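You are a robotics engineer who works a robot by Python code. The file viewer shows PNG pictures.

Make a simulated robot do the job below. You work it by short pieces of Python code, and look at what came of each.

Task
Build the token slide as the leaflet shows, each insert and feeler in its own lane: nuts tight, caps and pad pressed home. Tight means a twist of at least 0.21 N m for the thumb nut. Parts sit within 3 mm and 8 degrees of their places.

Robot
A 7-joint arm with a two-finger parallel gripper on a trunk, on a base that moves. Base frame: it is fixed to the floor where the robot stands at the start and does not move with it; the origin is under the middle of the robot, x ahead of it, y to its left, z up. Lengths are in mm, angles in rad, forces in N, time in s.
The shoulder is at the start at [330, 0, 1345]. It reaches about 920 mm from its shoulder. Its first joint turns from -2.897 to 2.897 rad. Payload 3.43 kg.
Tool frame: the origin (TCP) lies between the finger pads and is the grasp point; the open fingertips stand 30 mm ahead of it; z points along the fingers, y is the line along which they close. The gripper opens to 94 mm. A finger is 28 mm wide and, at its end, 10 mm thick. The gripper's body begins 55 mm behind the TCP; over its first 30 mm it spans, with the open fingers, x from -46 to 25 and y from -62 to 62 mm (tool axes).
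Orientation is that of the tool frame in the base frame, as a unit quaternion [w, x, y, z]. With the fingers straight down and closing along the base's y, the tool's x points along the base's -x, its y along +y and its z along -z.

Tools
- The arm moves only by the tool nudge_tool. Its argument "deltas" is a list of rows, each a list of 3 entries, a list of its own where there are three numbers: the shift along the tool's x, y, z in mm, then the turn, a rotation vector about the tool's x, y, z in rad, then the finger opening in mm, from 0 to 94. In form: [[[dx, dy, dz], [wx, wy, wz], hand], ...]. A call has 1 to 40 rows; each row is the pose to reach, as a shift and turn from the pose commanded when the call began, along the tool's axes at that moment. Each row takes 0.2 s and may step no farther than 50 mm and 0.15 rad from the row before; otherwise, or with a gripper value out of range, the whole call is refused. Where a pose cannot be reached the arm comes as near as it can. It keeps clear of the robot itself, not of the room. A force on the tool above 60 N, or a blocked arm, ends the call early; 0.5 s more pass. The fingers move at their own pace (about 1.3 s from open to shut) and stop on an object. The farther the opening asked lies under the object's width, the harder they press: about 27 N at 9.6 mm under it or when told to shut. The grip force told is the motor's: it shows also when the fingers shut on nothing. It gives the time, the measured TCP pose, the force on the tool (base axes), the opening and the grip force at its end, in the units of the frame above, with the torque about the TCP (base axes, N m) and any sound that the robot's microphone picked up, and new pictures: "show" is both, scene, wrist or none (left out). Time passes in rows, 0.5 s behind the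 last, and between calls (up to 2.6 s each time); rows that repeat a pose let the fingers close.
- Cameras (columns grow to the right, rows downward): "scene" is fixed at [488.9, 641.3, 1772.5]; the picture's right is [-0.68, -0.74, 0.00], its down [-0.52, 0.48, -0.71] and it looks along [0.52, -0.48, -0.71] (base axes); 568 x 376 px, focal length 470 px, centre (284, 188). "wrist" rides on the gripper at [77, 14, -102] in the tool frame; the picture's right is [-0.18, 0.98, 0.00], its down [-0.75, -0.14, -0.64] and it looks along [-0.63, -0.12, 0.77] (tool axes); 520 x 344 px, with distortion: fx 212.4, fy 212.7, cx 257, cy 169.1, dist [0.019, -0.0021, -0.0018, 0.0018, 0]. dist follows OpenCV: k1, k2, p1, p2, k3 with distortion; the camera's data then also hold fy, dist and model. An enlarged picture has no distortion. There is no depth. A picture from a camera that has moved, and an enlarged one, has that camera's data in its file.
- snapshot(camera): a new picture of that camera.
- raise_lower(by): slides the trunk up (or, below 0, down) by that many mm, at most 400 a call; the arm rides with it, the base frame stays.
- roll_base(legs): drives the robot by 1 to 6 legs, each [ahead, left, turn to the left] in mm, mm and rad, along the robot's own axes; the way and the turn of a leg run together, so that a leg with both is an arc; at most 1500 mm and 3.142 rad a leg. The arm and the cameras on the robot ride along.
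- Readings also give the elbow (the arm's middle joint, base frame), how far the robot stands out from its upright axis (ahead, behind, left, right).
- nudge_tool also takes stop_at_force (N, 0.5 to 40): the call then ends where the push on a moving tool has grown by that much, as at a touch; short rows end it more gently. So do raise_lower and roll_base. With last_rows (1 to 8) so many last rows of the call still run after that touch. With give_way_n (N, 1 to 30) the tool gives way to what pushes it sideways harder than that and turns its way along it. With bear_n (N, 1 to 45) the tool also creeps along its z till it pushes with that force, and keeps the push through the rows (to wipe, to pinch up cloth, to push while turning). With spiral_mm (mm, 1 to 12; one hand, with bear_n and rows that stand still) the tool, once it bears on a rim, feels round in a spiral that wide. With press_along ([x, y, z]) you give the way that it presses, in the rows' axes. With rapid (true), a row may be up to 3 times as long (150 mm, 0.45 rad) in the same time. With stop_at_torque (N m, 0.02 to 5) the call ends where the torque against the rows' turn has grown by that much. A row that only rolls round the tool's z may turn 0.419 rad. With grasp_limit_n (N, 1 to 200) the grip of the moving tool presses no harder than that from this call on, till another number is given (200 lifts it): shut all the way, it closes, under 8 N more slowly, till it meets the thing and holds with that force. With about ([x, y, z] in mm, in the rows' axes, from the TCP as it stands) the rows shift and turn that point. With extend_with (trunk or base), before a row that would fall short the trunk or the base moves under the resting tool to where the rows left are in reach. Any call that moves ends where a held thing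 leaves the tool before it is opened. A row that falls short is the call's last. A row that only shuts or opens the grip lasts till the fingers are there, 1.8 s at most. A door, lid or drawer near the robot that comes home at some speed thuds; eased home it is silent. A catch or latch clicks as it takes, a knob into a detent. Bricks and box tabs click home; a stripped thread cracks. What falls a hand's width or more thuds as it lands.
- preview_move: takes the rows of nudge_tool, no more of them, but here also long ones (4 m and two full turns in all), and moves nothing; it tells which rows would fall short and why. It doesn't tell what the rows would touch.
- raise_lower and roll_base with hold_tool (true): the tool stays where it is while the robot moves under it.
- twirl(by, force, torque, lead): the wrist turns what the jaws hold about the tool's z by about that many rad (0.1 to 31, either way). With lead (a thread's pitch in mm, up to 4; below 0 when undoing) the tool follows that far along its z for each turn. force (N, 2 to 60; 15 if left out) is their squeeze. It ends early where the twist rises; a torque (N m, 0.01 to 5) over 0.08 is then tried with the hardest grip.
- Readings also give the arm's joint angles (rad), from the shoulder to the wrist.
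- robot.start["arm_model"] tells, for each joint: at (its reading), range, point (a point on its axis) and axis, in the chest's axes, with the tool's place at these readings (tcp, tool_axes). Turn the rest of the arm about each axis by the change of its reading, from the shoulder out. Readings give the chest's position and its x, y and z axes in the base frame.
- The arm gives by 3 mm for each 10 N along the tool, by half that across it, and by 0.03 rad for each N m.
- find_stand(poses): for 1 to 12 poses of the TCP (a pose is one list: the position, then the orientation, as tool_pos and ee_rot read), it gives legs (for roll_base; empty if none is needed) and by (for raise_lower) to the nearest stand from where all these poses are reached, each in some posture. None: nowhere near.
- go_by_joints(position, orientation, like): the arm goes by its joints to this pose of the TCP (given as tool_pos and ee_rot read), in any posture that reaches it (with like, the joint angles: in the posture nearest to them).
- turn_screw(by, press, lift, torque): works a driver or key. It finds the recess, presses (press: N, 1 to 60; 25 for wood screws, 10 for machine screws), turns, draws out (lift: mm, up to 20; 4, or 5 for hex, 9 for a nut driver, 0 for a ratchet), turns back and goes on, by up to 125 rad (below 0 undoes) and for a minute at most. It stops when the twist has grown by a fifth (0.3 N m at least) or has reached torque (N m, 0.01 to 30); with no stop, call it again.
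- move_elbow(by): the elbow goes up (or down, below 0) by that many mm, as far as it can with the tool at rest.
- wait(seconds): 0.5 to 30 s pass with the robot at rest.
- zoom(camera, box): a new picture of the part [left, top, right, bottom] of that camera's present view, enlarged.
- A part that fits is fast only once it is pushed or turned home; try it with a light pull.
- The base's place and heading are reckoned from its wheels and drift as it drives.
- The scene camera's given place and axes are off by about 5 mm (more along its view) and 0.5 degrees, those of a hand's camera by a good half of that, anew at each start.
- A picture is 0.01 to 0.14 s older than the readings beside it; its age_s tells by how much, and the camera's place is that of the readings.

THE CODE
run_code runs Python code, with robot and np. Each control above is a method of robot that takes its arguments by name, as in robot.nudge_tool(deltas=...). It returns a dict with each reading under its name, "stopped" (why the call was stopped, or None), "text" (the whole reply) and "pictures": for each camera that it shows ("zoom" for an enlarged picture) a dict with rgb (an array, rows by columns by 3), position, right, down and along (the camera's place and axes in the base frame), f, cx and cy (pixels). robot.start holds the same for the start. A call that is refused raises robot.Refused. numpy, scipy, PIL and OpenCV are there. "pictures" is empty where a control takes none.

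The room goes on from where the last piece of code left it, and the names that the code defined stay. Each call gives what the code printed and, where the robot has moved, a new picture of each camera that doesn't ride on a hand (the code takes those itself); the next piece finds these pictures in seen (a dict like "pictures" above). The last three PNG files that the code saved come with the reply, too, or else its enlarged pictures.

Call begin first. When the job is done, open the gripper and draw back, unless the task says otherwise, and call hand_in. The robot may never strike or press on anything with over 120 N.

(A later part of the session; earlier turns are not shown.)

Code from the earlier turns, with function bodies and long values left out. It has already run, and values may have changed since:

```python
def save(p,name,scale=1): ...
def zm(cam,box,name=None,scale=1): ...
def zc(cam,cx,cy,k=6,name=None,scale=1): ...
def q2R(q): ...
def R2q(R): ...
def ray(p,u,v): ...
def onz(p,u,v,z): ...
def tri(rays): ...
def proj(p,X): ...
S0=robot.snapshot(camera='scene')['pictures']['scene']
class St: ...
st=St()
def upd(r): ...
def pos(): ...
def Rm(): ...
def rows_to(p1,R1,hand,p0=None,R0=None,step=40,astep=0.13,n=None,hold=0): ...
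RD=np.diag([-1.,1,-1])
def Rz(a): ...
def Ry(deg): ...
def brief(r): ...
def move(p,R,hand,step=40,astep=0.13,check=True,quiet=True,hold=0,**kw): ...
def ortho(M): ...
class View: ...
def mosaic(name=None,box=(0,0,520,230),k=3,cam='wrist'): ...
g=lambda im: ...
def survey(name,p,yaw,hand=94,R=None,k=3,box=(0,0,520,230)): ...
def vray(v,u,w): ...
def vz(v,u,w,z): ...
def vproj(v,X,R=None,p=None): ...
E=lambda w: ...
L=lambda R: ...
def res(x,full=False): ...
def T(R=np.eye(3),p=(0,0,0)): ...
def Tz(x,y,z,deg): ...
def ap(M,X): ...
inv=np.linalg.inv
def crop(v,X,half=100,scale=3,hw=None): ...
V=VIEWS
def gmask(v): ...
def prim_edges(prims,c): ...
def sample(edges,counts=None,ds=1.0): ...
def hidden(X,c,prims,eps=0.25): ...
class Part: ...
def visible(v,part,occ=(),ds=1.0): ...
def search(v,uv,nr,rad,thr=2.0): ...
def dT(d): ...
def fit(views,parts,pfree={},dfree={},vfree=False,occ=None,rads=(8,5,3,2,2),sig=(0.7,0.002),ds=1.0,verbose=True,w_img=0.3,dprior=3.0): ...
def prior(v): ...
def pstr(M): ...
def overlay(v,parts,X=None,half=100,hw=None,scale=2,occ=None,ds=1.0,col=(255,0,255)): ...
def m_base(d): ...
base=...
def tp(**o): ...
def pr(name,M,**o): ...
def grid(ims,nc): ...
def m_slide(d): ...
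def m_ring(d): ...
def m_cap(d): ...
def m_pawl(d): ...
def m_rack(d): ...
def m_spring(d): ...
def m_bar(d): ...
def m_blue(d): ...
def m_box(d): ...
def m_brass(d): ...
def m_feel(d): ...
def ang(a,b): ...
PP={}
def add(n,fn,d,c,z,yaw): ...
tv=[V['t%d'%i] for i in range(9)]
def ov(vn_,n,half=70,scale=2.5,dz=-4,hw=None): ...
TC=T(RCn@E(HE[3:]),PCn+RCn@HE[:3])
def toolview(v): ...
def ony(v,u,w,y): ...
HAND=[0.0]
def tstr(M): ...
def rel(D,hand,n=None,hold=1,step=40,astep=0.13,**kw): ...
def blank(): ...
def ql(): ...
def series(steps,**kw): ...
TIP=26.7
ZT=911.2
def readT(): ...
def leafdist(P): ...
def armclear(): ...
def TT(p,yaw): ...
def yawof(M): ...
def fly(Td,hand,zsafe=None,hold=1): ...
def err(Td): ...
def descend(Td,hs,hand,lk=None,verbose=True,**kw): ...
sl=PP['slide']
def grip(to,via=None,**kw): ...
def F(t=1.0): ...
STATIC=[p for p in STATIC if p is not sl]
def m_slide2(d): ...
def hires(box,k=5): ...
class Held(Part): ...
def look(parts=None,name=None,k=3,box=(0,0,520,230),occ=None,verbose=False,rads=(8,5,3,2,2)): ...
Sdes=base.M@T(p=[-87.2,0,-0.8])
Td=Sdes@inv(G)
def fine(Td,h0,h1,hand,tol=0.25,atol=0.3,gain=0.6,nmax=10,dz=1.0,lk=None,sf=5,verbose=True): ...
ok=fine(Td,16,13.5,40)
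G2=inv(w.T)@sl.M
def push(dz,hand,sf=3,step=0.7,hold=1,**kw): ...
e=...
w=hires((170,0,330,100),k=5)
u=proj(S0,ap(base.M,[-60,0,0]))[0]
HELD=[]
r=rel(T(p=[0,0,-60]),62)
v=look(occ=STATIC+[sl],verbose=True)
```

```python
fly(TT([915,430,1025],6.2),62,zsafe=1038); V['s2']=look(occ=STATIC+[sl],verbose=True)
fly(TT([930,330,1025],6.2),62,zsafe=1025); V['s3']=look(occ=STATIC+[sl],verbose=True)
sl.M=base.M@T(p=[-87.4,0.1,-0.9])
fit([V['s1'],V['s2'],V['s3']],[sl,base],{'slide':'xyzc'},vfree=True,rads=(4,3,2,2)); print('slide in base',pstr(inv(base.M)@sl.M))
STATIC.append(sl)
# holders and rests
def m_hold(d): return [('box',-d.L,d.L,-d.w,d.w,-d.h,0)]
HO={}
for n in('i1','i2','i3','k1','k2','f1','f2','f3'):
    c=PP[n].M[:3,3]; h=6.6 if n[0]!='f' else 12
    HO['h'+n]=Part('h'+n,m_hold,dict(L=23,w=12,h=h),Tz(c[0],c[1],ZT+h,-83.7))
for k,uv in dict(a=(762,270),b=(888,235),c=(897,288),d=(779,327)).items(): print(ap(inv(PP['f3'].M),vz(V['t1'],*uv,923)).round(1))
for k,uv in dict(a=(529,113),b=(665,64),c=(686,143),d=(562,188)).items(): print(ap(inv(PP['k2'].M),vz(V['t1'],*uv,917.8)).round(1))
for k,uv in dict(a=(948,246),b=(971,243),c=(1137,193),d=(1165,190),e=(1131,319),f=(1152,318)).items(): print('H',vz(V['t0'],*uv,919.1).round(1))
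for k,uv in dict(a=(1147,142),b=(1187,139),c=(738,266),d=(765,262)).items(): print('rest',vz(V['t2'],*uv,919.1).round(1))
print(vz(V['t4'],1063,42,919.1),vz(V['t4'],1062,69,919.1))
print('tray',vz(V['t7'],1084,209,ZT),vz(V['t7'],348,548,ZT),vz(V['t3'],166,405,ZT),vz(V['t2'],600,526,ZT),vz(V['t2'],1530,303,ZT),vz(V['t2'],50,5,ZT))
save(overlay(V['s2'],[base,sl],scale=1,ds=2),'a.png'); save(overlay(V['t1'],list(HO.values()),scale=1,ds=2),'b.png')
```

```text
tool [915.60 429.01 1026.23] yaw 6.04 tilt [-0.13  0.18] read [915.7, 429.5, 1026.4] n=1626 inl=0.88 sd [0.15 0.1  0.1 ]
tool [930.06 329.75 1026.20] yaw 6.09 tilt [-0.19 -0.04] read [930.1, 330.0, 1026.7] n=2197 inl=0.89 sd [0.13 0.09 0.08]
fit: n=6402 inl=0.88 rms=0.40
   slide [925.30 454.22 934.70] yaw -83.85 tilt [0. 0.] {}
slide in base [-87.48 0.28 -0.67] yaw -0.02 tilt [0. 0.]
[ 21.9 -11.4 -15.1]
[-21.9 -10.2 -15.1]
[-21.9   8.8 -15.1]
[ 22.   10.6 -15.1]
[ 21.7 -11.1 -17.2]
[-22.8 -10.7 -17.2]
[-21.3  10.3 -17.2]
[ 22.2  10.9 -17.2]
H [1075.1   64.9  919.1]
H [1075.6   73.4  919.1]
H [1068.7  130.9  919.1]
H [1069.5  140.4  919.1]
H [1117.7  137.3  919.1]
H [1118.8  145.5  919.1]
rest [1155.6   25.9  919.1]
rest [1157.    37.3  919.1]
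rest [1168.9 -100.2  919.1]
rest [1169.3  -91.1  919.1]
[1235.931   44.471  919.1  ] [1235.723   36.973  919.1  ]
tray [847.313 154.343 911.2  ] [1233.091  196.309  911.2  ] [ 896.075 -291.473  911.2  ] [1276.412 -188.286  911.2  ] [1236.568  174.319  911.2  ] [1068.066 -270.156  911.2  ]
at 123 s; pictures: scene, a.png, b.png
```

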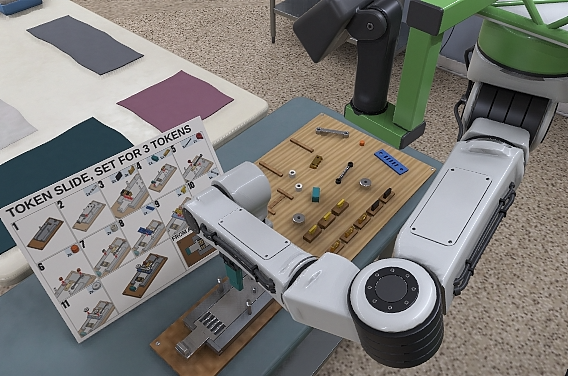

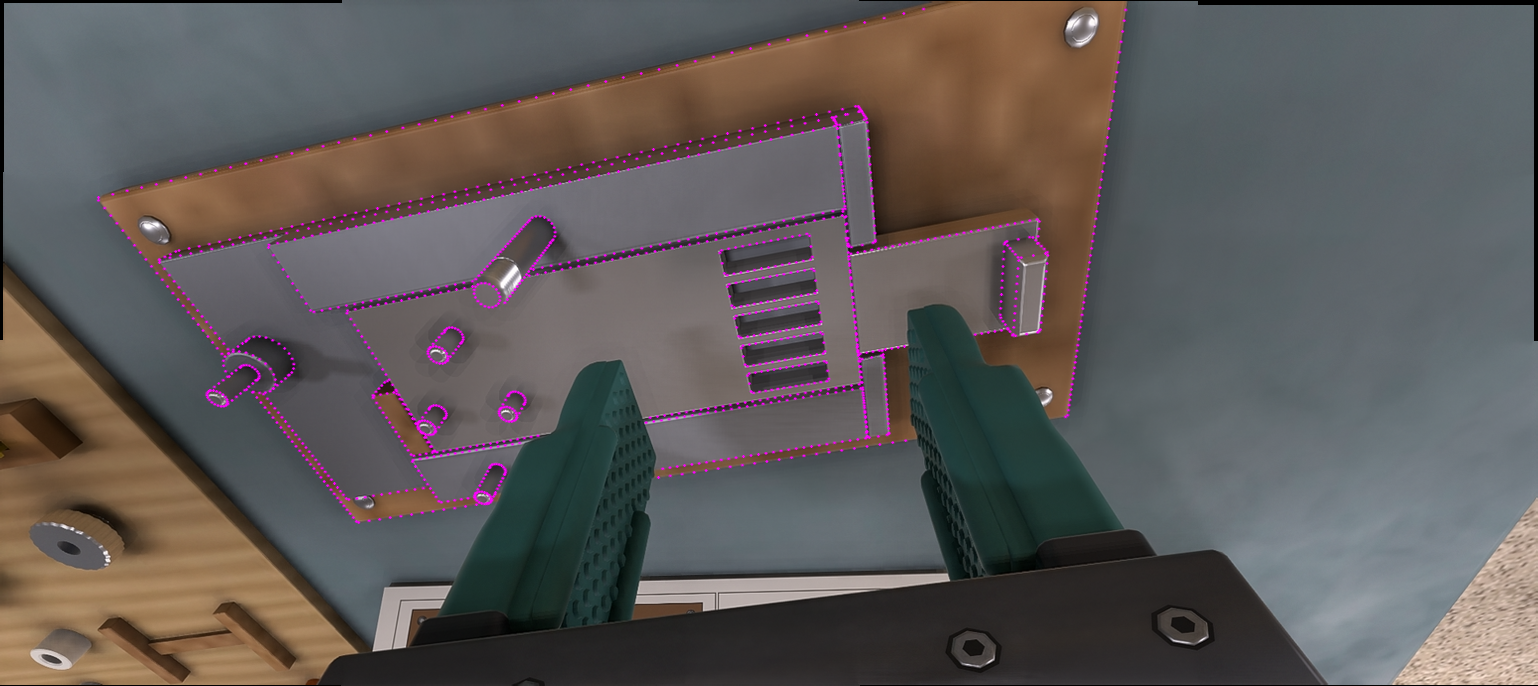

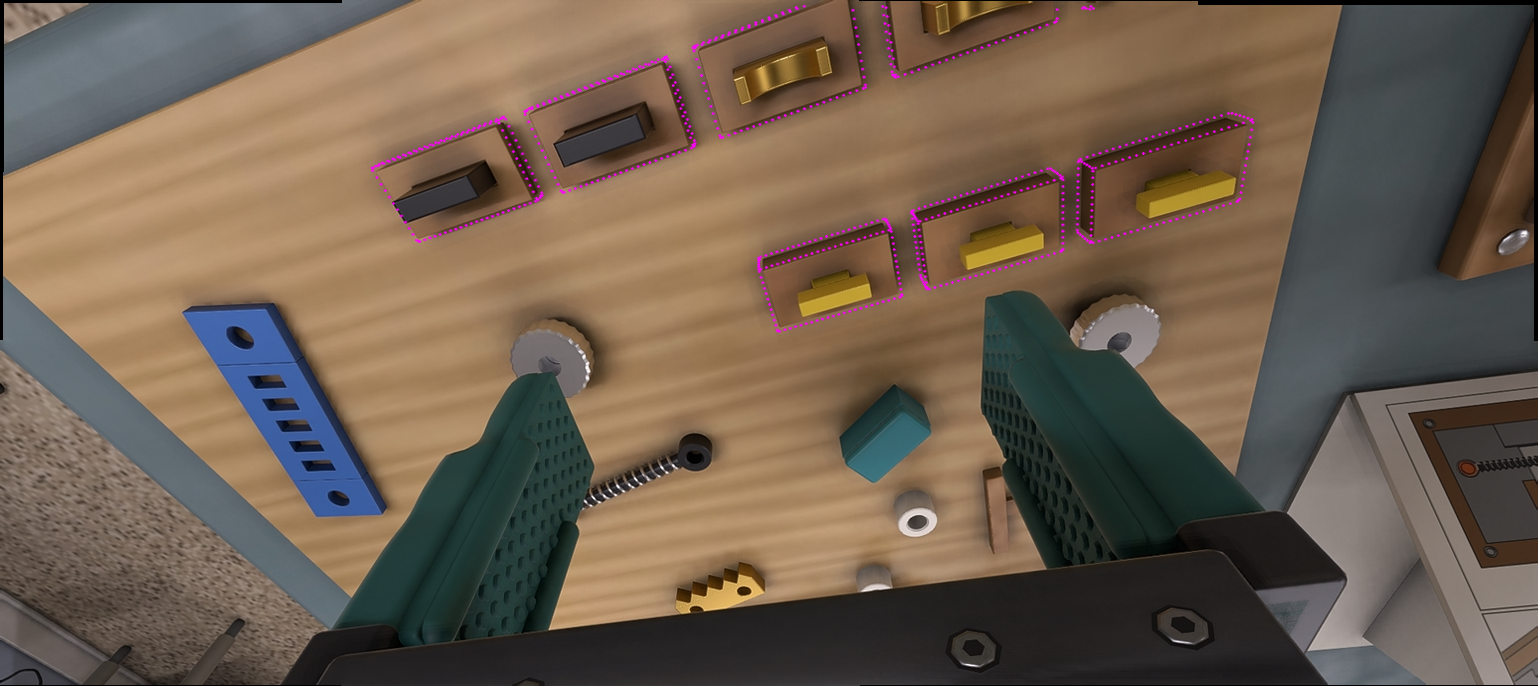

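```python
for n,p in HO.items(): p.d.update(L=22,w=11 if n[1]!='f' else 10)
def addh(n,c,L_,w_): HO[n]=Part(n,m_hold,dict(L=L_,w=w_,h=8),Tz(c[0],c[1],ZT+8,-83.8))
addh('H1',(1100.3,71.8),4,25); addh('H2',(1093.6,138.3),4,25); addh('R1',(1196,36),4.5,40); addh('R2',(1209.5,-91.5),4.5,40)
HO['tray']=Part('tray',lambda d:[('poly',[(-d.L,-d.w,0),(d.L,-d.w,0),(d.L,d.w,0),(-d.L,d.w,0)])],dict(L=224.3,w=194),Tz(1064.6,-47.6,ZT,-83.8))
slold=Part('slold',m_slide,sl.d,Tz(1197.22,31.17,930.18,-83.86))
occ=[p for n,p in PP.items() if n!='slide']+list(HO.values())+[slold]
hv=tv+[V['b2'],V['b5']]
fit(hv,list(HO.values()),{n:'xy' for n in HO},{n:['L','w'] for n in HO},occ=occ,rads=(7,5,3),verbose=False)
fit(hv,list(HO.values()),{n:'xyzc' for n in HO},{n:list(HO[n].d) for n in HO},occ=occ,rads=(3,2,2),dprior=1)
STATIC+=list(HO.values())
save(overlay(V['t0'],list(HO.values()),scale=1,ds=2,occ=occ),'a.png')
```

```text
fit: n=12423 inl=0.91 rms=0.32
   hi1 [897.01 109.97 918.65] yaw -83.85 tilt [0. 0.] {'L': 21.91, 'w': 10.9, 'h': 7.52}
   hi2 [902.92 55.28 918.57] yaw -83.87 tilt [0. 0.] {'L': 21.91, 'w': 10.92, 'h': 7.41}
   hi3 [908.83 0.62 918.53] yaw -83.78 tilt [0. 0.] {'L': 21.85, 'w': 10.92, 'h': 7.54}
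   hk1 [920.64 -108.80 918.40] yaw -83.85 tilt [0. 0.] {'L': 21.89, 'w': 10.92, 'h': 7.51}
   hk2 [914.75 -54.07 918.39] yaw -83.82 tilt [0. 0.] {'L': 21.83, 'w': 10.94, 'h': 7.46}
   hf1 [961.57 116.95 922.74] yaw -83.84 tilt [0. 0.] {'L': 21.89, 'w': 10.92, 'h': 11.53}
   hf2 [967.52 62.29 922.71] yaw -83.74 tilt [0. 0.] {'L': 21.92, 'w': 10.9, 'h': 11.62}
   hf3 [973.44 7.59 922.57] yaw -83.85 tilt [0. 0.] {'L': 21.87, 'w': 10.92, 'h': 11.53}
   H1 [1102.14 72.80 918.70] yaw -83.73 tilt [0. 0.] {'L': 3.85, 'w': 24.86, 'h': 7.25}
   H2 [1094.83 140.51 918.57] yaw -83.62 tilt [0. 0.] {'L': 3.83, 'w': 24.76, 'h': 7.23}
   R1 [1196.57 36.86 918.57] yaw -83.82 tilt [0. 0.] {'L': 4.86, 'w': 39.8, 'h': 7.36}
   R2 [1210.61 -92.49 918.35] yaw -84.08 tilt [0. 0.] {'L': 4.72, 'w': 39.87, 'h': 7.32}
   tray [1064.85 -47.46 910.52] yaw -83.82 tilt [0. 0.] {'L': 224.54, 'w': 194.8}
at 123 s; pictures: a.png
```

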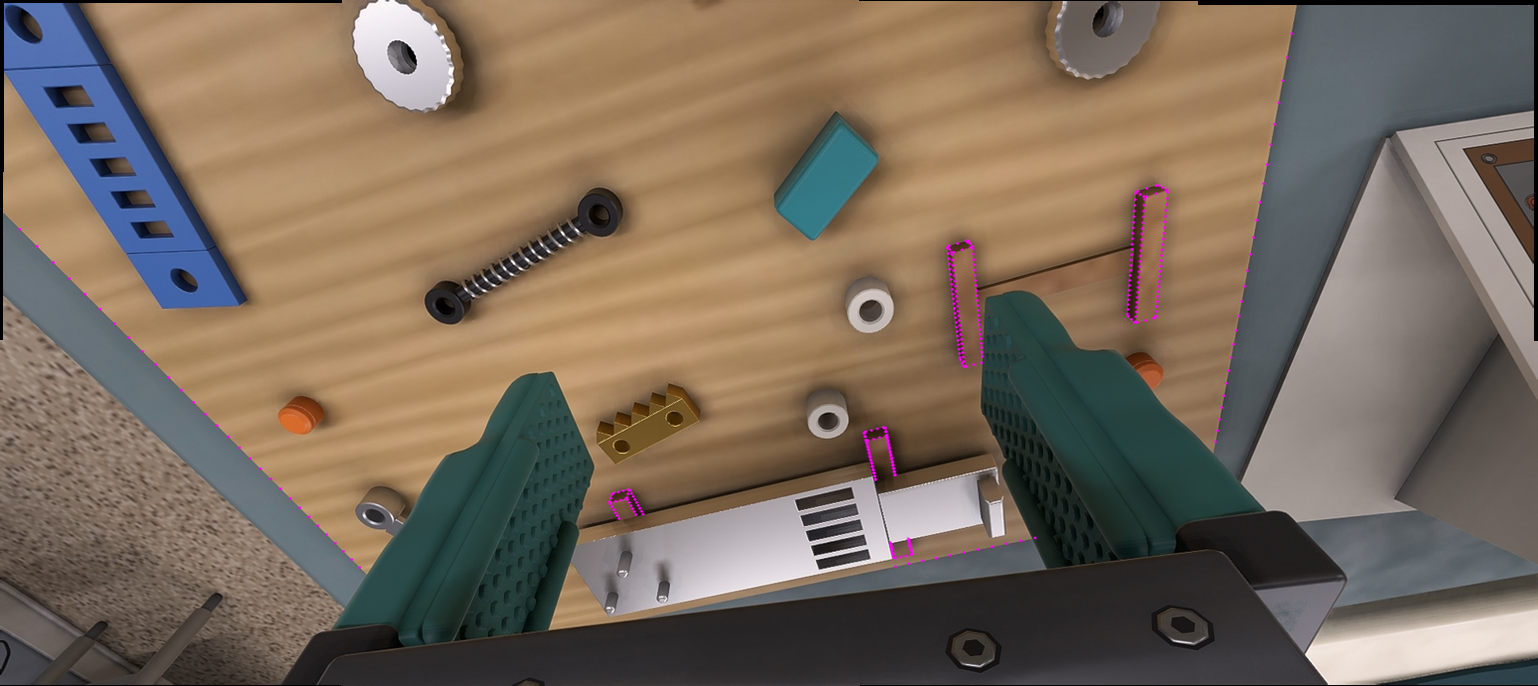

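```python
YC=-0.66
def grasp_pose(p,yaw,gx,depth,pt=(0,0,0)):
    R=Ry(yaw); return T(R,ap(p.M,pt)-R@np.array([gx,YC,TIP-depth]))
def descend(Td,hs,hand,lk=None,verbose=True,gain=0.7,**kw):
    lk=lk or look
    for h in hs:
        Th=T(p=[0,0,h])@Td; e,w=err(Th); R=st.T[:3,:3]
        g=1.0 if np.abs(e[:2]).max()>1.5 else gain
        r=rel(T(E(R.T@(-gain*w)),R.T@(-e*[g,g,1])),hand,**kw); v=lk(); e,w=err(Th)
        if verbose: print(f'h={h} err',e.round(2),np.degrees(w).round(2),'F',r['contact_force'],f"n={v.f['n']} inl={v.f['inl']:.2f}")
        if r['stopped']: break
    HAND[0]=hand
    return v
def approach(p,Tg,op,h0=35,hs=(12,0),zsafe=1030):
    fly(T(p=[0,0,h0])@Tg,op,zsafe=zsafe); print(armclear(),st.r['joint angles']); look(verbose=True)
    return descend(Tg,hs,op,stop_at_force=6)
k=PP['k2']; Tg=grasp_pose(k,yawof(k.M)+90,-8,8)
v=approach(k,Tg,35)
w=hires((200,90,320,190),k=4); save(overlay(w,[k],scale=1.5,occ=STATIC),'a.png')
```

```text
{'forearm': 316, 'hand': 342} [-1.04, 1.141, 1.932, 2.391, -1.011, -1.653, -1.508]
tool [906.48 -55.74 989.25] yaw 6.18 tilt [0.22 0.07] read [907.5, -55.8, 988.9] n=2643 inl=0.90 sd [0.12 0.09 0.1 ]
h=12 err [ 0.2   0.05 -1.42] [ 0.24 -0.04  0.14] F [0.4, -0.3, 0.0] n=2150 inl=0.90
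h=0 err [-0.15 -1.31  0.3 ] [ 0.2  -0.05 -0.34] F [0.3, 0.7, 0.3] n=1908 inl=0.91
at 129 s; pictures: scene, a.png
```

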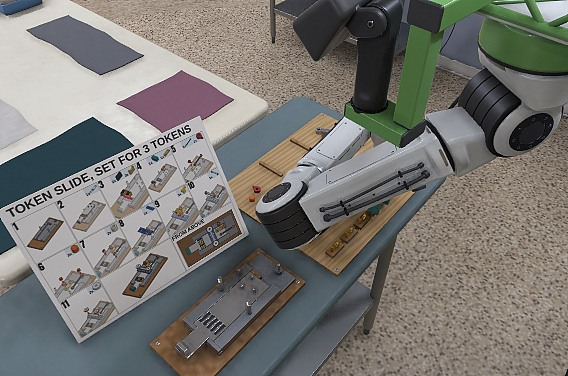

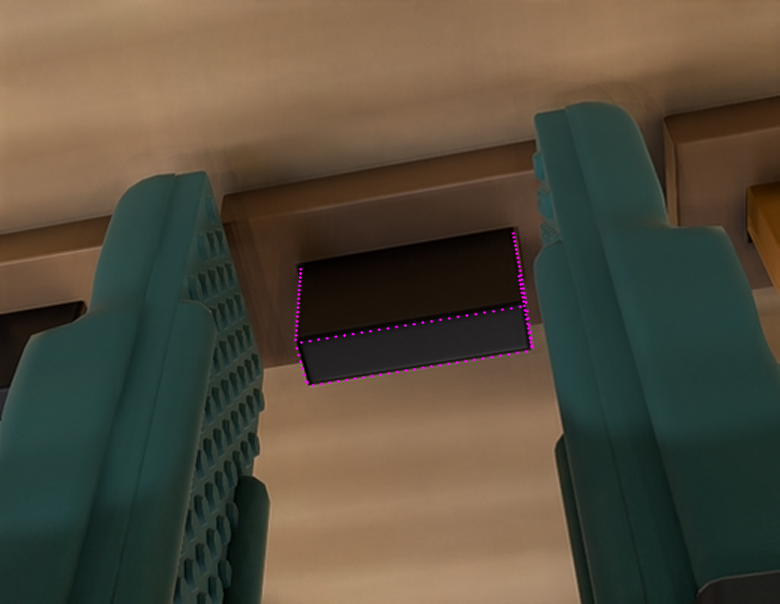

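```python
def centre(Tg,op,tol=0.4,ztol=0.7,atol=0.35,n=8,gain=0.6,tolx=None):
    for i in range(n):
        e,w=err(Tg); el=Tg[:3,:3].T@e
        if abs(el[1])<tol and abs(el[0])<(tolx or 2*tol) and abs(e[2])<ztol and np.abs(np.degrees(w)).max()<atol: break
        R=st.T[:3,:3]; rel(T(E(R.T@(-gain*w)),R.T@(-gain*e)),op,stop_at_force=6); look()
    e,w=err(Tg); print('centred',i,e.round(2),np.degrees(w).round(2))
def unstatic(p):
    if p in STATIC: STATIC.remove(p)
def gstr(G): return f'{G[:3,3].round(2)} rot {np.degrees(L(G[:3,:3]@RD.T)).round(2)}'
HB=(200,80,320,190)
def inhand(p,free,box=HB,k=5,rads=(8,5,3,2,1.5),dims=[]):
    global HELD
    w=hires(box,k=k)
    if HELD: p.M=w.T@HELD[1]
    f=fit([w],[p],{p.name:free},{p.name:dims},rads=rads,ds=0.4,verbose=False,occ=[p]+([] if HELD else STATIC)); G=inv(w.T)@p.M
    print('in hand',gstr(G),f"n={f['n']} inl={f['inl']:.2f} sd",f['sd'].round(3),{k_:round(p.d[k_],2) for k_ in dims}); HELD=[p,G]; st.w=w
    return w
centre(Tg,35)
grip(15,via=29,grasp_limit_n=18); unstatic(k); v=look(occ=STATIC+[k],verbose=True)
w=inhand(k,'xyc'); im1=overlay(w,[k],X=k.M[:3,3]-[0,0,8],half=130,hw=170,scale=2,occ=STATIC+[k])
r=push(-14,15,sf=8,step=2); brief(r); r=rel(T(p=[0,0,-20]),15)
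k.d['h']=23.4; look(); w=inhand(k,'xyac',dims=['h'])
save(np.hstack([im1,overlay(w,[k],X=k.M[:3,3]-[0,0,8],half=130,hw=170,scale=2)]),'a.png')
```

```text
centred 5 [ 0.25 -0.12  0.03] [-0.07 -0.2  -0.11]
time_s=135.1 tool_pos=[906.8, -53.3, 954.1] ee_rot=[0.003, -0.053, 0.999, 0.003] contact_force=[2.0, 0.9, 1.3] ft_torque=[-0.02, -0.09, -0.01] finger_gap=25.4 grasp_force=16.3 | stopped:  ['mean force: [0.22, -0.05, 0.53]']
tool [906.87 -54.27 953.79] yaw 6.08 tilt [-0.1 -0.4] read [906.8, -53.3, 954.1] n=1845 inl=0.90 sd [0.1  0.09 0.1 ]
in hand [-7.26 -0.59 18.84] rot [ 0.41 -0.19 89.97] n=154 inl=0.94 sd [0.091 0.051 0.008] {}
time_s=136.8 tool_pos=[906.5, -54.3, 966.0] ee_rot=[0.001, -0.053, 0.999, -0.001] contact_force=[0.3, 0.6, -0.7] ft_torque=[0.02, 0.06, 0.02] finger_gap=25.4 grasp_force=16.1 | stopped:  
in hand [-7.25 -0.7  18.84] rot [-0.02 -0.62 90.12] n=212 inl=0.97 sd [0.125 0.05  0.022 0.006 0.865] {'h': np.float64(22.74)}
at 137 s; pictures: scene, a.png
```

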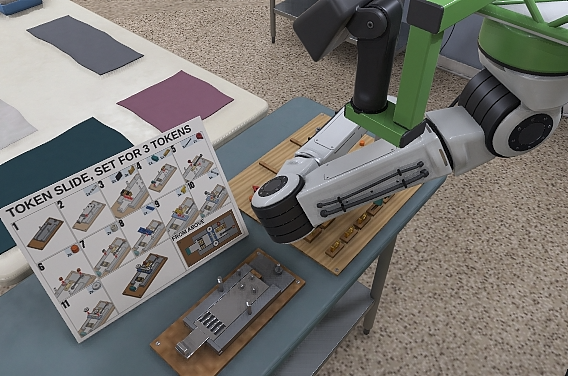

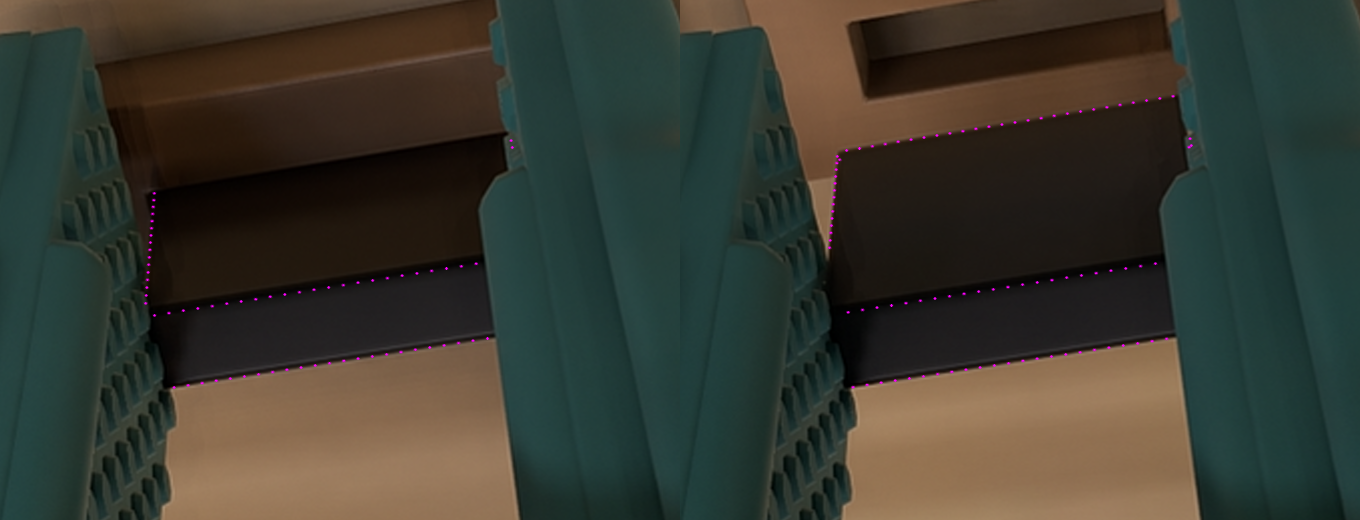

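```python
k.d.update(L=13.2,w=3.2,h=23.2); G=HELD[1].copy(); G[2,3]=19.2; G[0,3]=-7.5; HELD=[k,G]
w=inhand(k,'xyac')
def lane(i,h): return sl.M@T(p=[(sl.d['s0']+sl.d['s1'])/2,(3-i)*10.5,-11.15+h])
def level(Td):
    """same place for the held part, tool kept upright"""
    return Td
Pdes=lane(1,23.2); Td=Pdes@inv(HELD[1]); print(tstr(Td))
Td=TT([0,0,0],yawof(Td[:3,:3]@RD.T)); Td[:3,3]=ap(Pdes,[0,0,-23.2])-ap(Td@HELD[1],[0,0,-23.2]); print(tstr(Td))
fly(T(p=[0,0,40])@Td,15,zsafe=1045); look(verbose=True)
v=descend(Td,[24,17],15,stop_at_force=5)
def sview(X,k=6):
    u=proj(S0,X)[0]; w_,h_=568/k/2,376/k/2
    s=mosaic(box=(u[0]-w_,u[1]-h_,u[0]+w_,u[1]+h_),k=k,cam='scene')
    if hasattr(st,'sR'): s.R=st.sR.copy(); s.p=st.sp.copy()
    return s
s=sview(k.M[:3,3]-[0,0,20]); save(overlay(s,[k,sl,base],scale=2,ds=1.5),'b.png')
w=hires((170,40,350,190),k=4); save(overlay(w,[k,sl],scale=1.5,occ=STATIC+[k]),'a.png')
```

```text
in hand [-7.03 -0.84 19.21] rot [-1.64 -2.25 90.13] n=220 inl=0.97 sd [0.075 0.06  0.004 0.007] {}
[942.54 432.34 966.25] yaw 6.30 tilt [ 2.5  -0.12]
[940.68 432.42 965.94] yaw 6.30 tilt [0. 0.]
tool [940.70 433.03 1008.24] yaw 6.58 tilt [ 0.16 -0.04] read [941.5, 432.9, 1007.8] n=2690 inl=0.86 sd [0.1  0.07 0.07]
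h=24 err [ 0.2   0.61 -0.1 ] [0.04 0.17 0.27] F [-0.2, -0.4, -0.4] n=2380 inl=0.80
h=17 err [ 0.56 -0.08 -0.63] [ 0.01  0.22 -0.23] F [1.1, 0.0, -0.1] n=2233 inl=0.79
at 145 s; pictures: scene, b.png, a.png
```

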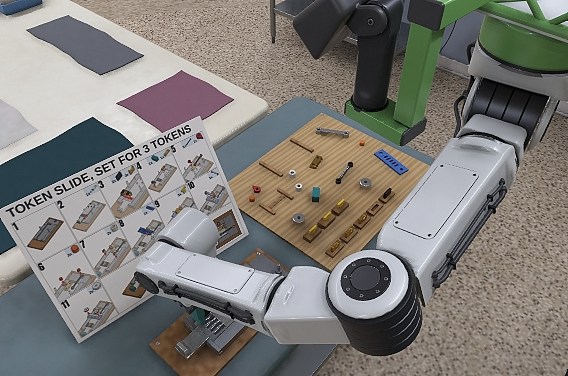

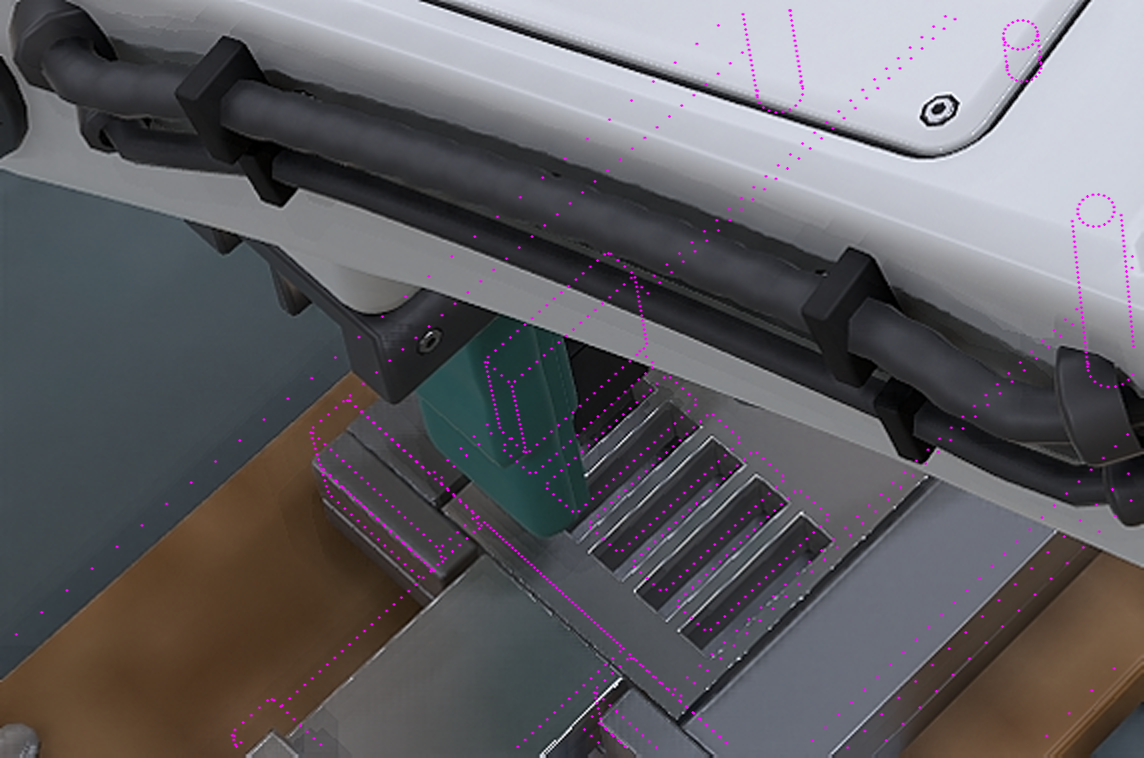

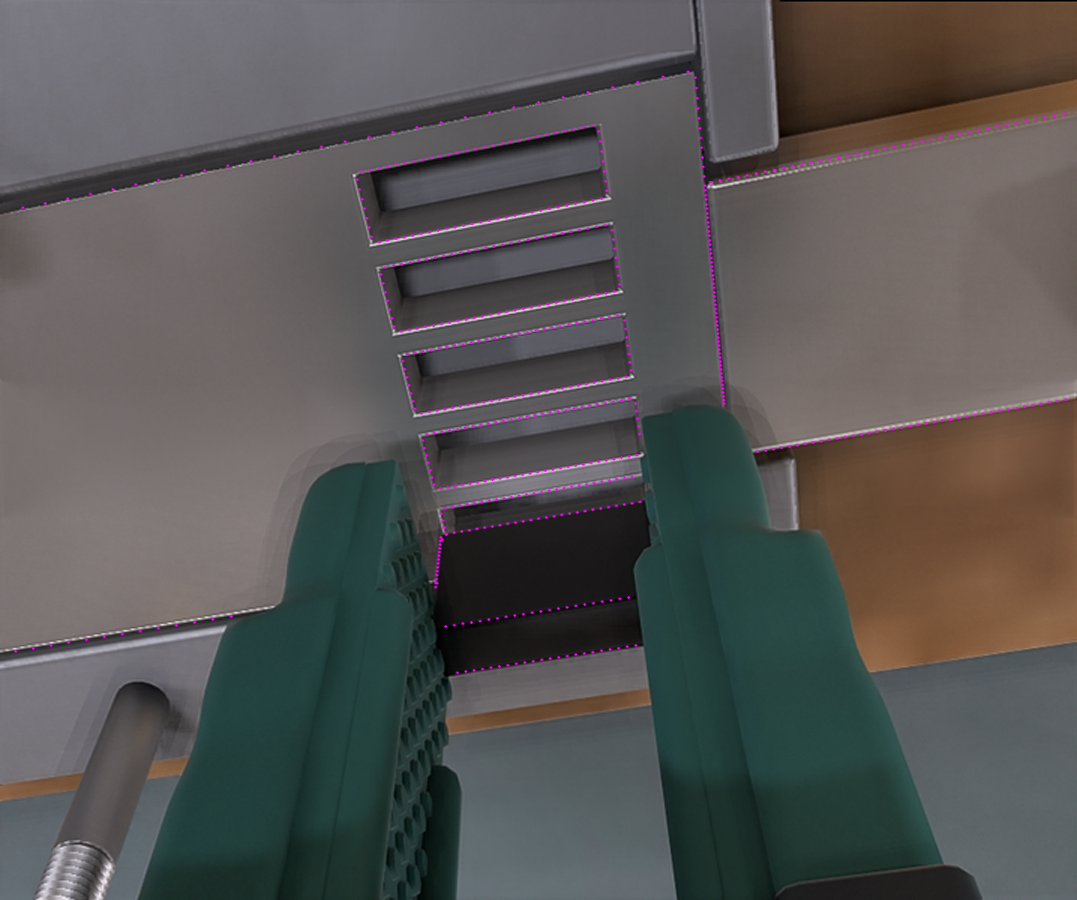

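```python
def brief(r):
    keys=['time_s','tool_pos','contact_force','ft_torque','finger_gap','grasp_force']
    s=' '.join(f"{k}={r[k]}" for k in keys if k in r)
    known=('time_s','tool_pos','ee_rot','contact_force','ft_torque','finger_gap','grasp_force','joint angles','elbow','trunk travel','robot x','stands out','chest','joints allow','stopped in row')
    ex=[l for l in r['text'].split('\n') if not l.startswith(known)]
    print(s,('| STOP '+r['stopped'][:60]) if r['stopped'] else '',ex if ex else '')
def stat(Td,tag=''):
    e,w=err(Td); r=st.r; print(tag,'err',e.round(2),np.degrees(w).round(2),'F',r.get('mean force',r['contact_force']),'M',r['ft_torque'],'gap',r['finger_gap']); return e
ok=fine(Td,13.5,12.2,15,tol=0.25,atol=0.5); print(ok)
r=push(3.5,15,sf=2.5,hold=2); look(); stat(Td)
w=hires(HB,k=5); save(overlay(w,[k,sl],scale=1.5,occ=STATIC+[k]),'a.png')
```

```text
fine 0 err [ 0.43  0.29 13.42] [ 0.04  0.23 -0.24] F [0.0, -0.3, -0.5] n=2191 inl=0.79
 fine 1 err [-0.53 -0.3  11.66] [ 0.07 -0.42  0.27] F [0.1, 0.3, -0.4] n=2172 inl=0.80
 fine 2 err [-0.53 -0.24 12.49] [ 0.07 -0.38  0.27] F [0.4, -0.2, 0.0] n=2181 inl=0.79
 fine 3 err [-0.27 -0.44 12.54] [ 0.2   0.3  -0.03] F [0.2, -1.1, 0.0] n=2167 inl=0.80
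 fine 4 err [ 1.28  0.27 12.39] [-0.16  0.01 -0.08] F [-0.2, 0.1, -0.4] n=2168 inl=0.80
 fine 5 err [-0.29  0.35 12.44] [-0.13  0.04 -0.07] F [0.0, -0.8, 0.2] n=2186 inl=0.79
 fine 6 err [ 0.38 -0.2  11.57] [-0.14  0.03 -0.06] F [0.0, -0.4, 0.1] n=2169 inl=0.79
 fine 7 err [ 0.36 -0.19 11.64] [-0.14  0.03 -0.06] F [-0.6, 0.4, -0.3] n=2170 inl=0.79
 fine 8 err [ 0.21 -0.22 12.85] [ 0.24 -0.24 -0.06] F [0.4, 0.4, 0.8] n=2170 inl=0.78
True
 err [ 0.23 -0.01 10.1 ] [ 0.24 -0.32 -0.09] F [0.8, -0.06, 0.27] M [0.01, -0.04, 0.02] gap 25.4
at 154 s; pictures: scene, a.png
```

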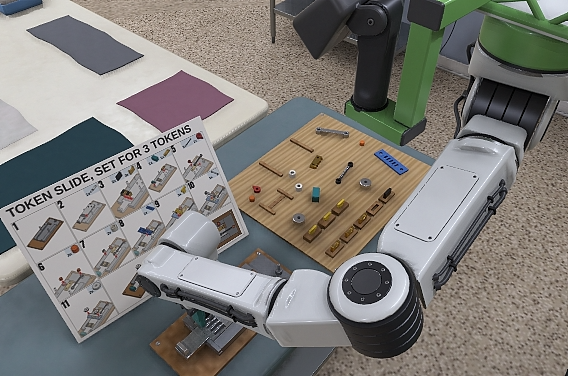

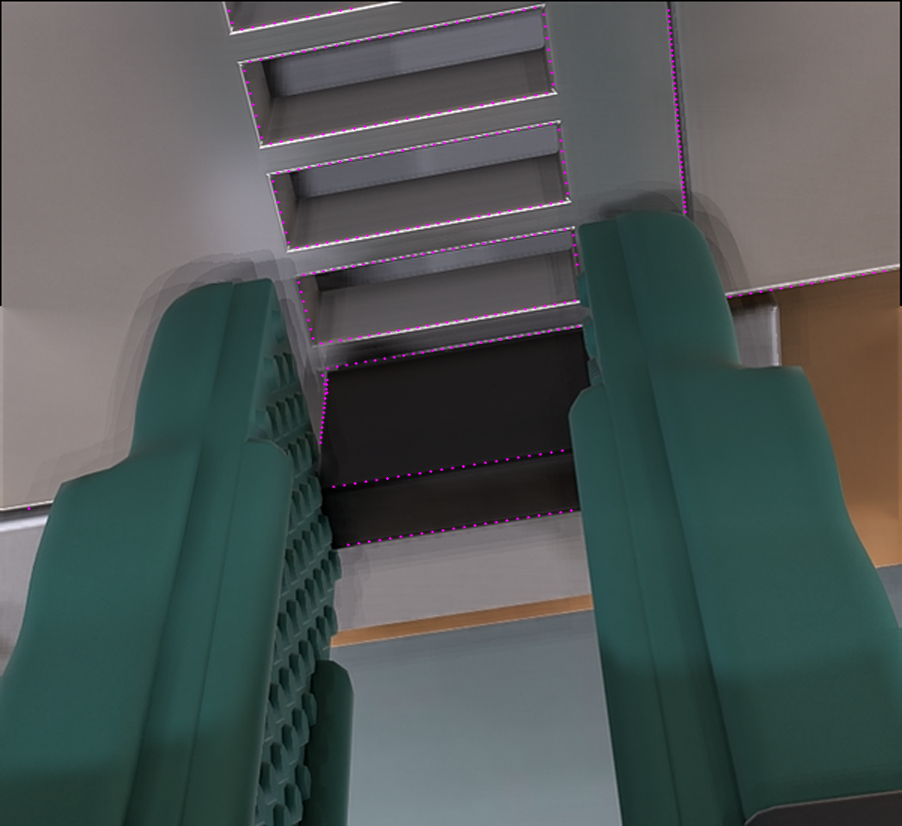

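```python
r=push(12,15,sf=4,hold=2); look(); stat(Td); print(F())
w=inhand(k,'xyc'); print('in slide',pstr(inv(sl.M)@k.M))
save(overlay(w,[k,sl],scale=1.2,occ=STATIC+[k]),'a.png')
```

```text
time_s=155.0 tool_pos=[939.3, 432.0, 975.4] contact_force=[1.5, 0.6, -0.7] ft_torque=[-0.01, -0.05, 0.02] finger_gap=25.4 grasp_force=16.1 | STOP stopped in row 3: the force on the tool changed by as much a 
 err [-0.04 -0.2  10.08] [ 0.26 -0.26 -0.2 ] F [1.5, 0.6, -0.7] M [-0.01, -0.05, 0.02] gap 25.4
(array([ 0.57, -0.02, -0.38]), array([-0.01,  0.  , -0.03]))
in hand [-6.97 -0.81 19.21] rot [-1.63 -2.26 89.64] n=204 inl=0.93 sd [0.082 0.058 0.008] {}
in slide [24.26 19.97 22.14] yaw 0.29 tilt [-0.16 -2.77]
at 156 s; pictures: scene, a.png
```

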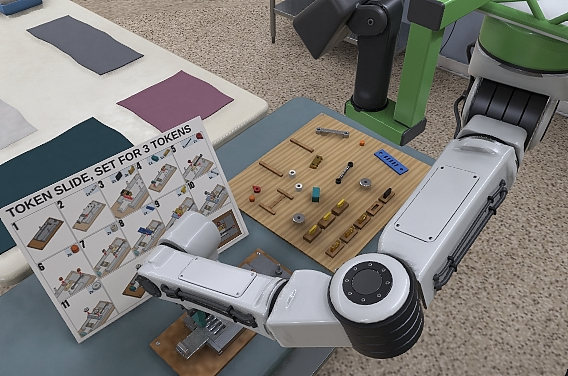

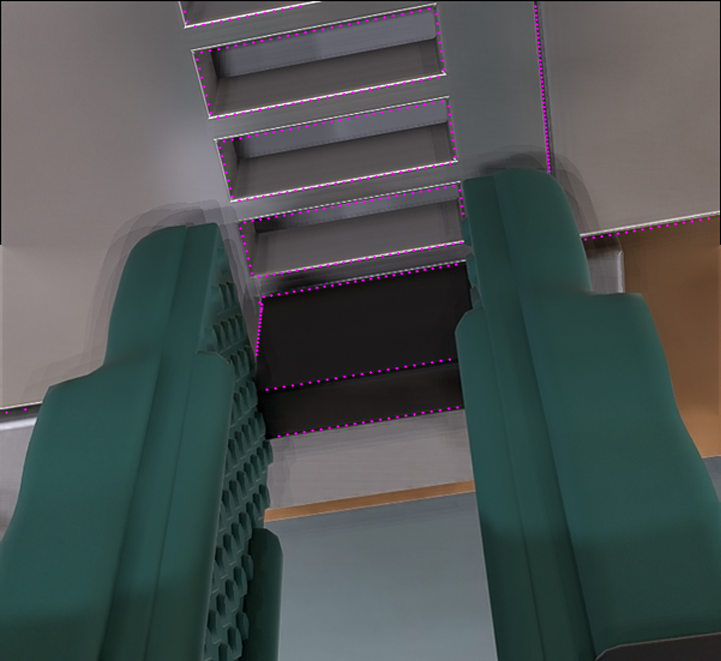

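```python
k.d.update(h=22.3); G=T(RD@Rz(np.radians(-90)),[-7.4,-0.7,19.15]); G[:3,:3]=Rz(np.radians(90))@RD; HELD=[k,G]
w=inhand(k,'xyc')
def target(Pdes,h):
    """upright tool pose that puts the held part's bottom centre where Pdes has it"""
    Td=Pdes@inv(HELD[1]); Td=TT([0,0,0],yawof(Td[:3,:3]@RD.T)); Td[:3,3]=ap(Pdes,[0,0,-h])-ap(Td@HELD[1],[0,0,-h]); return Td
def perr(Pdes,h):
    """bottom centre of the held part, in the axes of its place"""
    return ap(inv(Pdes)@HELD[0].M,[0,0,-h])+[0,0,h]
Pdes=lane(1,22.3); Td=target(Pdes,22.3); stat(Td); print(perr(Pdes,22.3))
e=perr(Pdes,22.3); dw=Pdes[:3,:3]@[-e[0],-e[1],-1.0]; r=rel(T(p=st.T[:3,:3].T@dw),15,n=3,stop_at_force=3,hold=2); look(); stat(Td); print(perr(Pdes,22.3))
blank()
```

```text
in hand [-7.25 -0.8  19.15] rot [ 0.    0.   89.54] n=204 inl=0.93 sd [0.081 0.05  0.008] {}
 err [-0.84 -0.16 11.01] [ 0.26 -0.27  0.41] F [0.57, -0.02, -0.38] M [-0.01, 0.0, -0.03] gap 25.4
[-0.146 -0.638 11.048]
 err [-1.69  0.09 10.09] [ 0.18 -0.24  0.67] F [0.33, 0.17, -0.02] M [0.02, -0.03, -0.07] gap 25.4
[-0.47  -1.471 10.125]
at 157 s; pictures: scene, z.png
```

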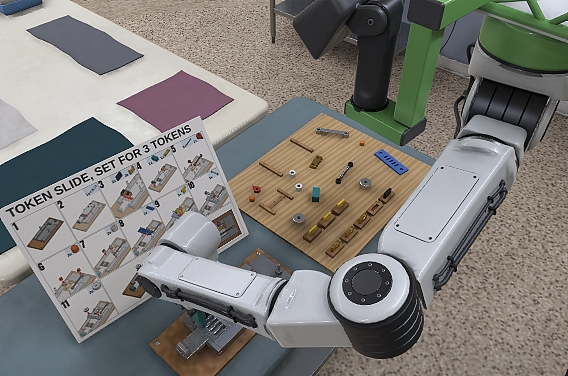

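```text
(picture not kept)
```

```python
w0=st.w; w=hires((215,105,302,162),k=6)
def bright(im,g=0.6): return (255*(im/255.)**g).astype(np.uint8)
a=overlay(w,[k,sl],scale=2.5,occ=STATIC+[k]); save(bright(a),'a.png')
s=sview(k.M[:3,3]-[0,0,20]); save(bright(s.img),'b.png',2)
print(F())
```

```text
(array([ 0.25,  0.02, -0.05]), array([ 0.  ,  0.  , -0.02]))
at 158 s; pictures: scene, a.png, b.png
```

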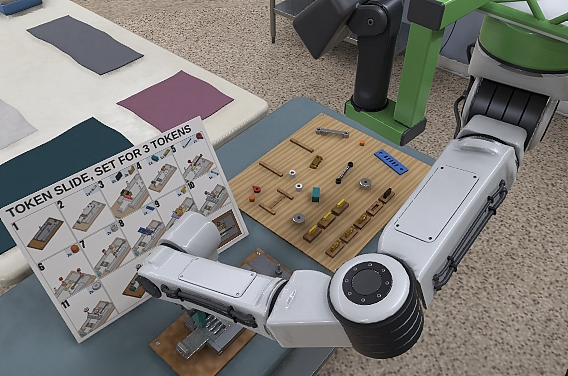

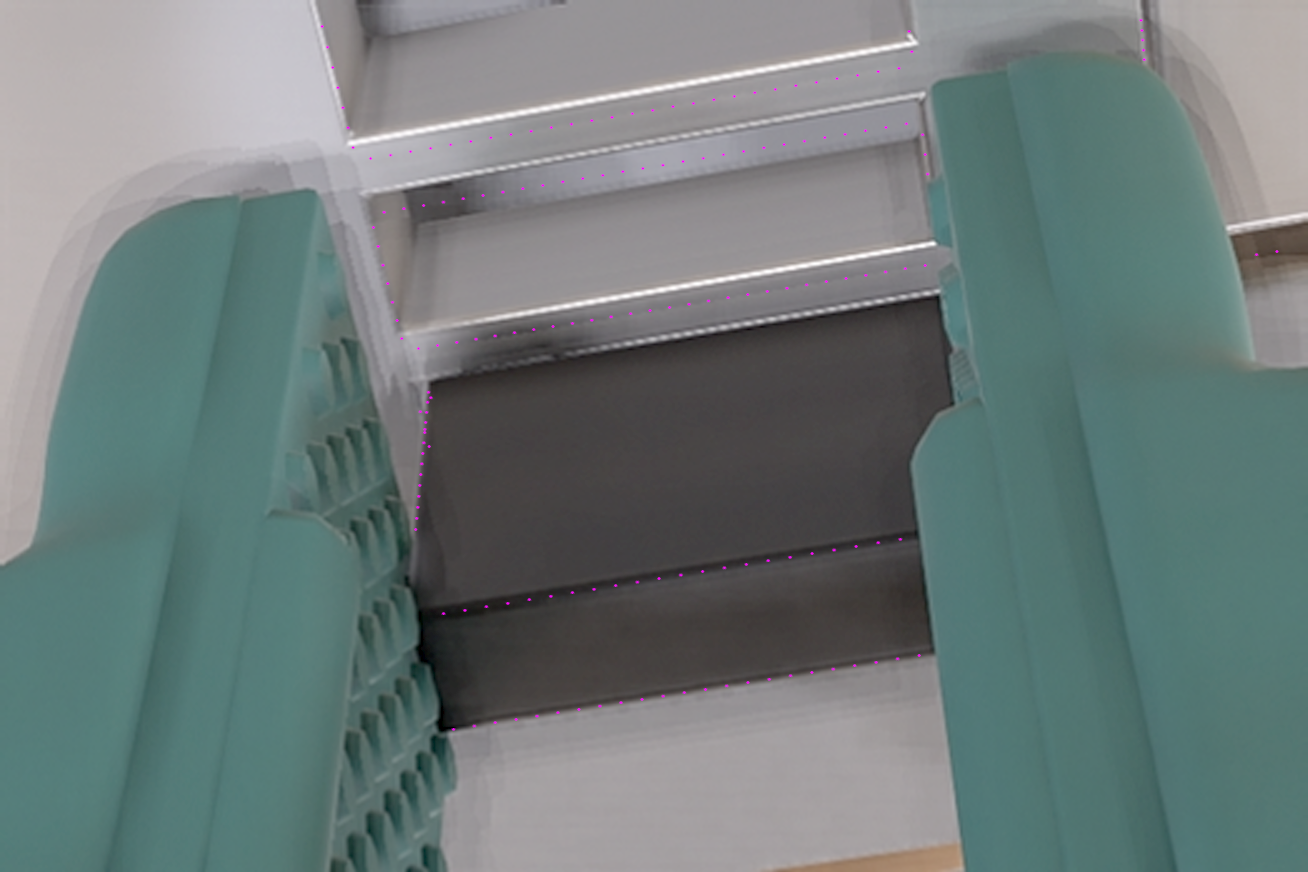

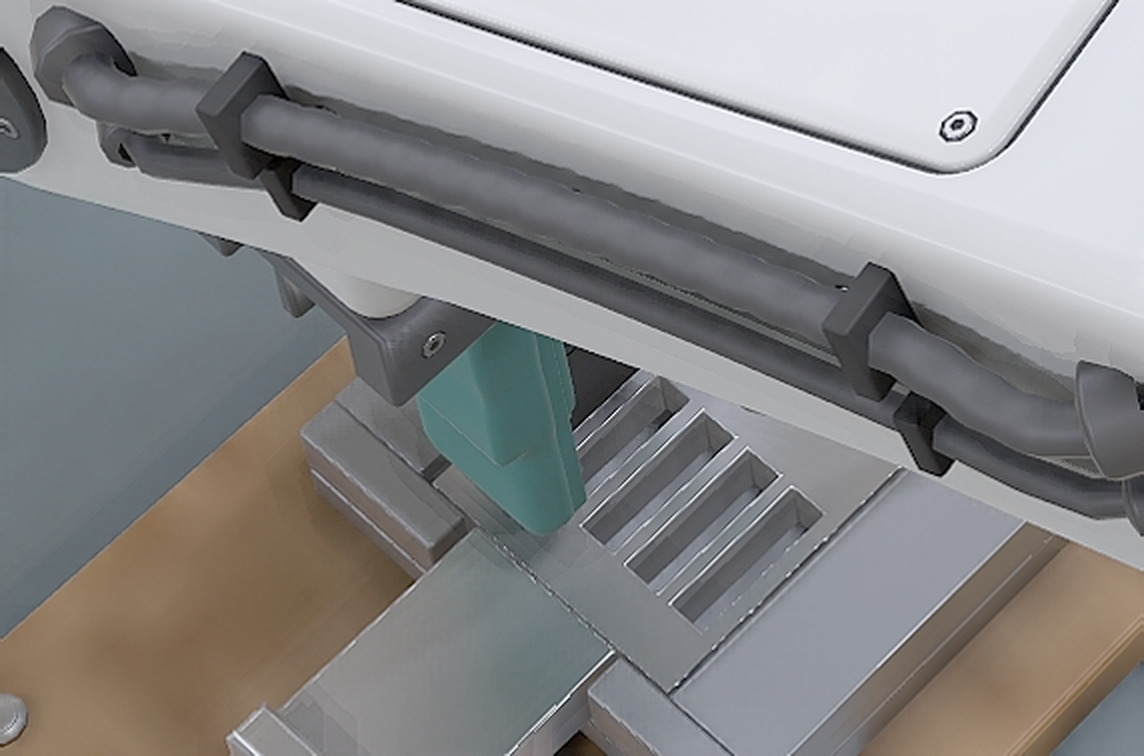

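```python
RIDE={}   # parts that ride on the slide: name -> pose in the slide's frame
def sync():
    for n,Mx in RIDE.items(): PP[n].M=sl.M@Mx
def look(parts=None,name=None,k=3,box=(0,0,520,230),occ=None,verbose=False,rads=(8,5,3,2,2),free={}):
    v=mosaic(name,box=box,k=k); v.R,v.p=prior(v)
    parts=STATIC if parts is None else parts; occ=list(STATIC if occ is None else occ)
    if HELD:
        HELD[0].M=T(v.R,v.p)@inv(TC)@HELD[1]; occ.append(HELD[0])
    near=v.p[1]>230; pf=dict(free)
    if near: pf['slide']='xyc'
    parts=[p for p in parts if p.name not in RIDE]
    if near:
        fit([v],[p for p in parts if p is not sl],vfree=True,verbose=False,occ=occ,rads=rads[:2])
    f=fit([v],parts,pf,vfree=True,verbose=False,occ=occ,rads=rads); sync()
    v.T=T(v.R,v.p)@inv(TC); v.f=f; st.v=v; st.T=v.T.copy()
    if HELD: HELD[0].M=v.T@HELD[1]
    if verbose: print('tool',tstr(v.T),'read',st.r['tool_pos'],f"n={f['n']} inl={f['inl']:.2f}",('slide '+pstr(inv(base.M)@sl.M)[:32]) if near else '')
    return v
look(verbose=True); Pdes=lane(1,22.3); print(perr(Pdes,22.3))
for i in range(4):
    e=perr(lane(1,22.3),22.3); dw=Pdes[:3,:3]@[0,0.5 if i==0 else 0,-min(e[2]+1.5,6)]
    r=rel(T(p=st.T[:3,:3].T@dw),15,n=8,stop_at_force=5,hold=2); look(verbose=True); f,m=F(0.6); e=perr(lane(1,22.3),22.3); print(e,f,m)
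    if f[2]>2: break
w=hires(HB,k=5); save(bright(overlay(w,[k,sl],scale=1.2,occ=STATIC+[k])),'a.png')
```

```text
tool [940.17 432.44 975.12] yaw 6.23 tilt [-0.27 -0.22] read [939.8, 432.4, 973.9] n=2096 inl=0.81 slide [-87.52 -0.52 -0.67] yaw 0.16 ti
[-0.284 -0.358 10.152]
tool [940.73 432.30 969.82] yaw 6.24 tilt [-0.23 -0.23] read [941.2, 432.7, 968.1] n=2029 inl=0.81 slide [-87.73 -0.43 -0.67] yaw 0.17 ti
[0.113 0.056 4.85 ] [-0.12  0.06 -0.07] [-0.02  0.    0.01]
time_s=163.1 tool_pos=[941.6, 433.4, 964.9] contact_force=[-1.1, -0.7, 0.9] ft_torque=[0.01, 0.04, 0.0] finger_gap=25.4 grasp_force=15.9 | STOP stopped in row 8: the force on the tool changed by as much a 
tool [941.57 432.09 966.37] yaw 6.17 tilt [-0.1  -0.24] read [941.6, 433.4, 964.9] n=1940 inl=0.81 slide [-87.69 0.21 -0.67] yaw -0.04 ti
[0.284 0.239 1.376] [-1.2   0.66 -0.1 ] [0.01 0.04 0.01]
time_s=166.0 tool_pos=[942.0, 433.1, 964.9] contact_force=[-1.7, 0.1, 0.1] ft_torque=[0.03, 0.02, 0.01] finger_gap=25.4 grasp_force=16.0 | STOP stopped in row 9: the force on the tool changed by as much a 
tool [941.98 431.80 966.39] yaw 6.20 tilt [-0.1  -0.28] read [942.0, 433.1, 964.9] n=1923 inl=0.82 slide [-87.46 0.67 -0.67] yaw -0.20 ti
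[0.304 0.225 1.402] [-1.09  0.93  0.04] [ 0.04  0.02 -0.01]
time_s=168.3 tool_pos=[941.9, 433.1, 964.9] contact_force=[0.8, 0.6, -0.3] ft_torque=[-0.01, 0.07, -0.02] finger_gap=25.4 grasp_force=16.0 | STOP stopped in row 6: the force on the tool changed by as much a 
tool [941.91 431.87 966.34] yaw 6.18 tilt [-0.18 -0.23] read [941.9, 433.1, 964.9] n=1927 inl=0.81 slide [-87.46 0.65 -0.67] yaw -0.18 ti
[0.276 0.225 1.362] [-0.16  0.31 -0.15] [-0.02  0.02  0.  ]
at 169 s; pictures: scene, a.png
```

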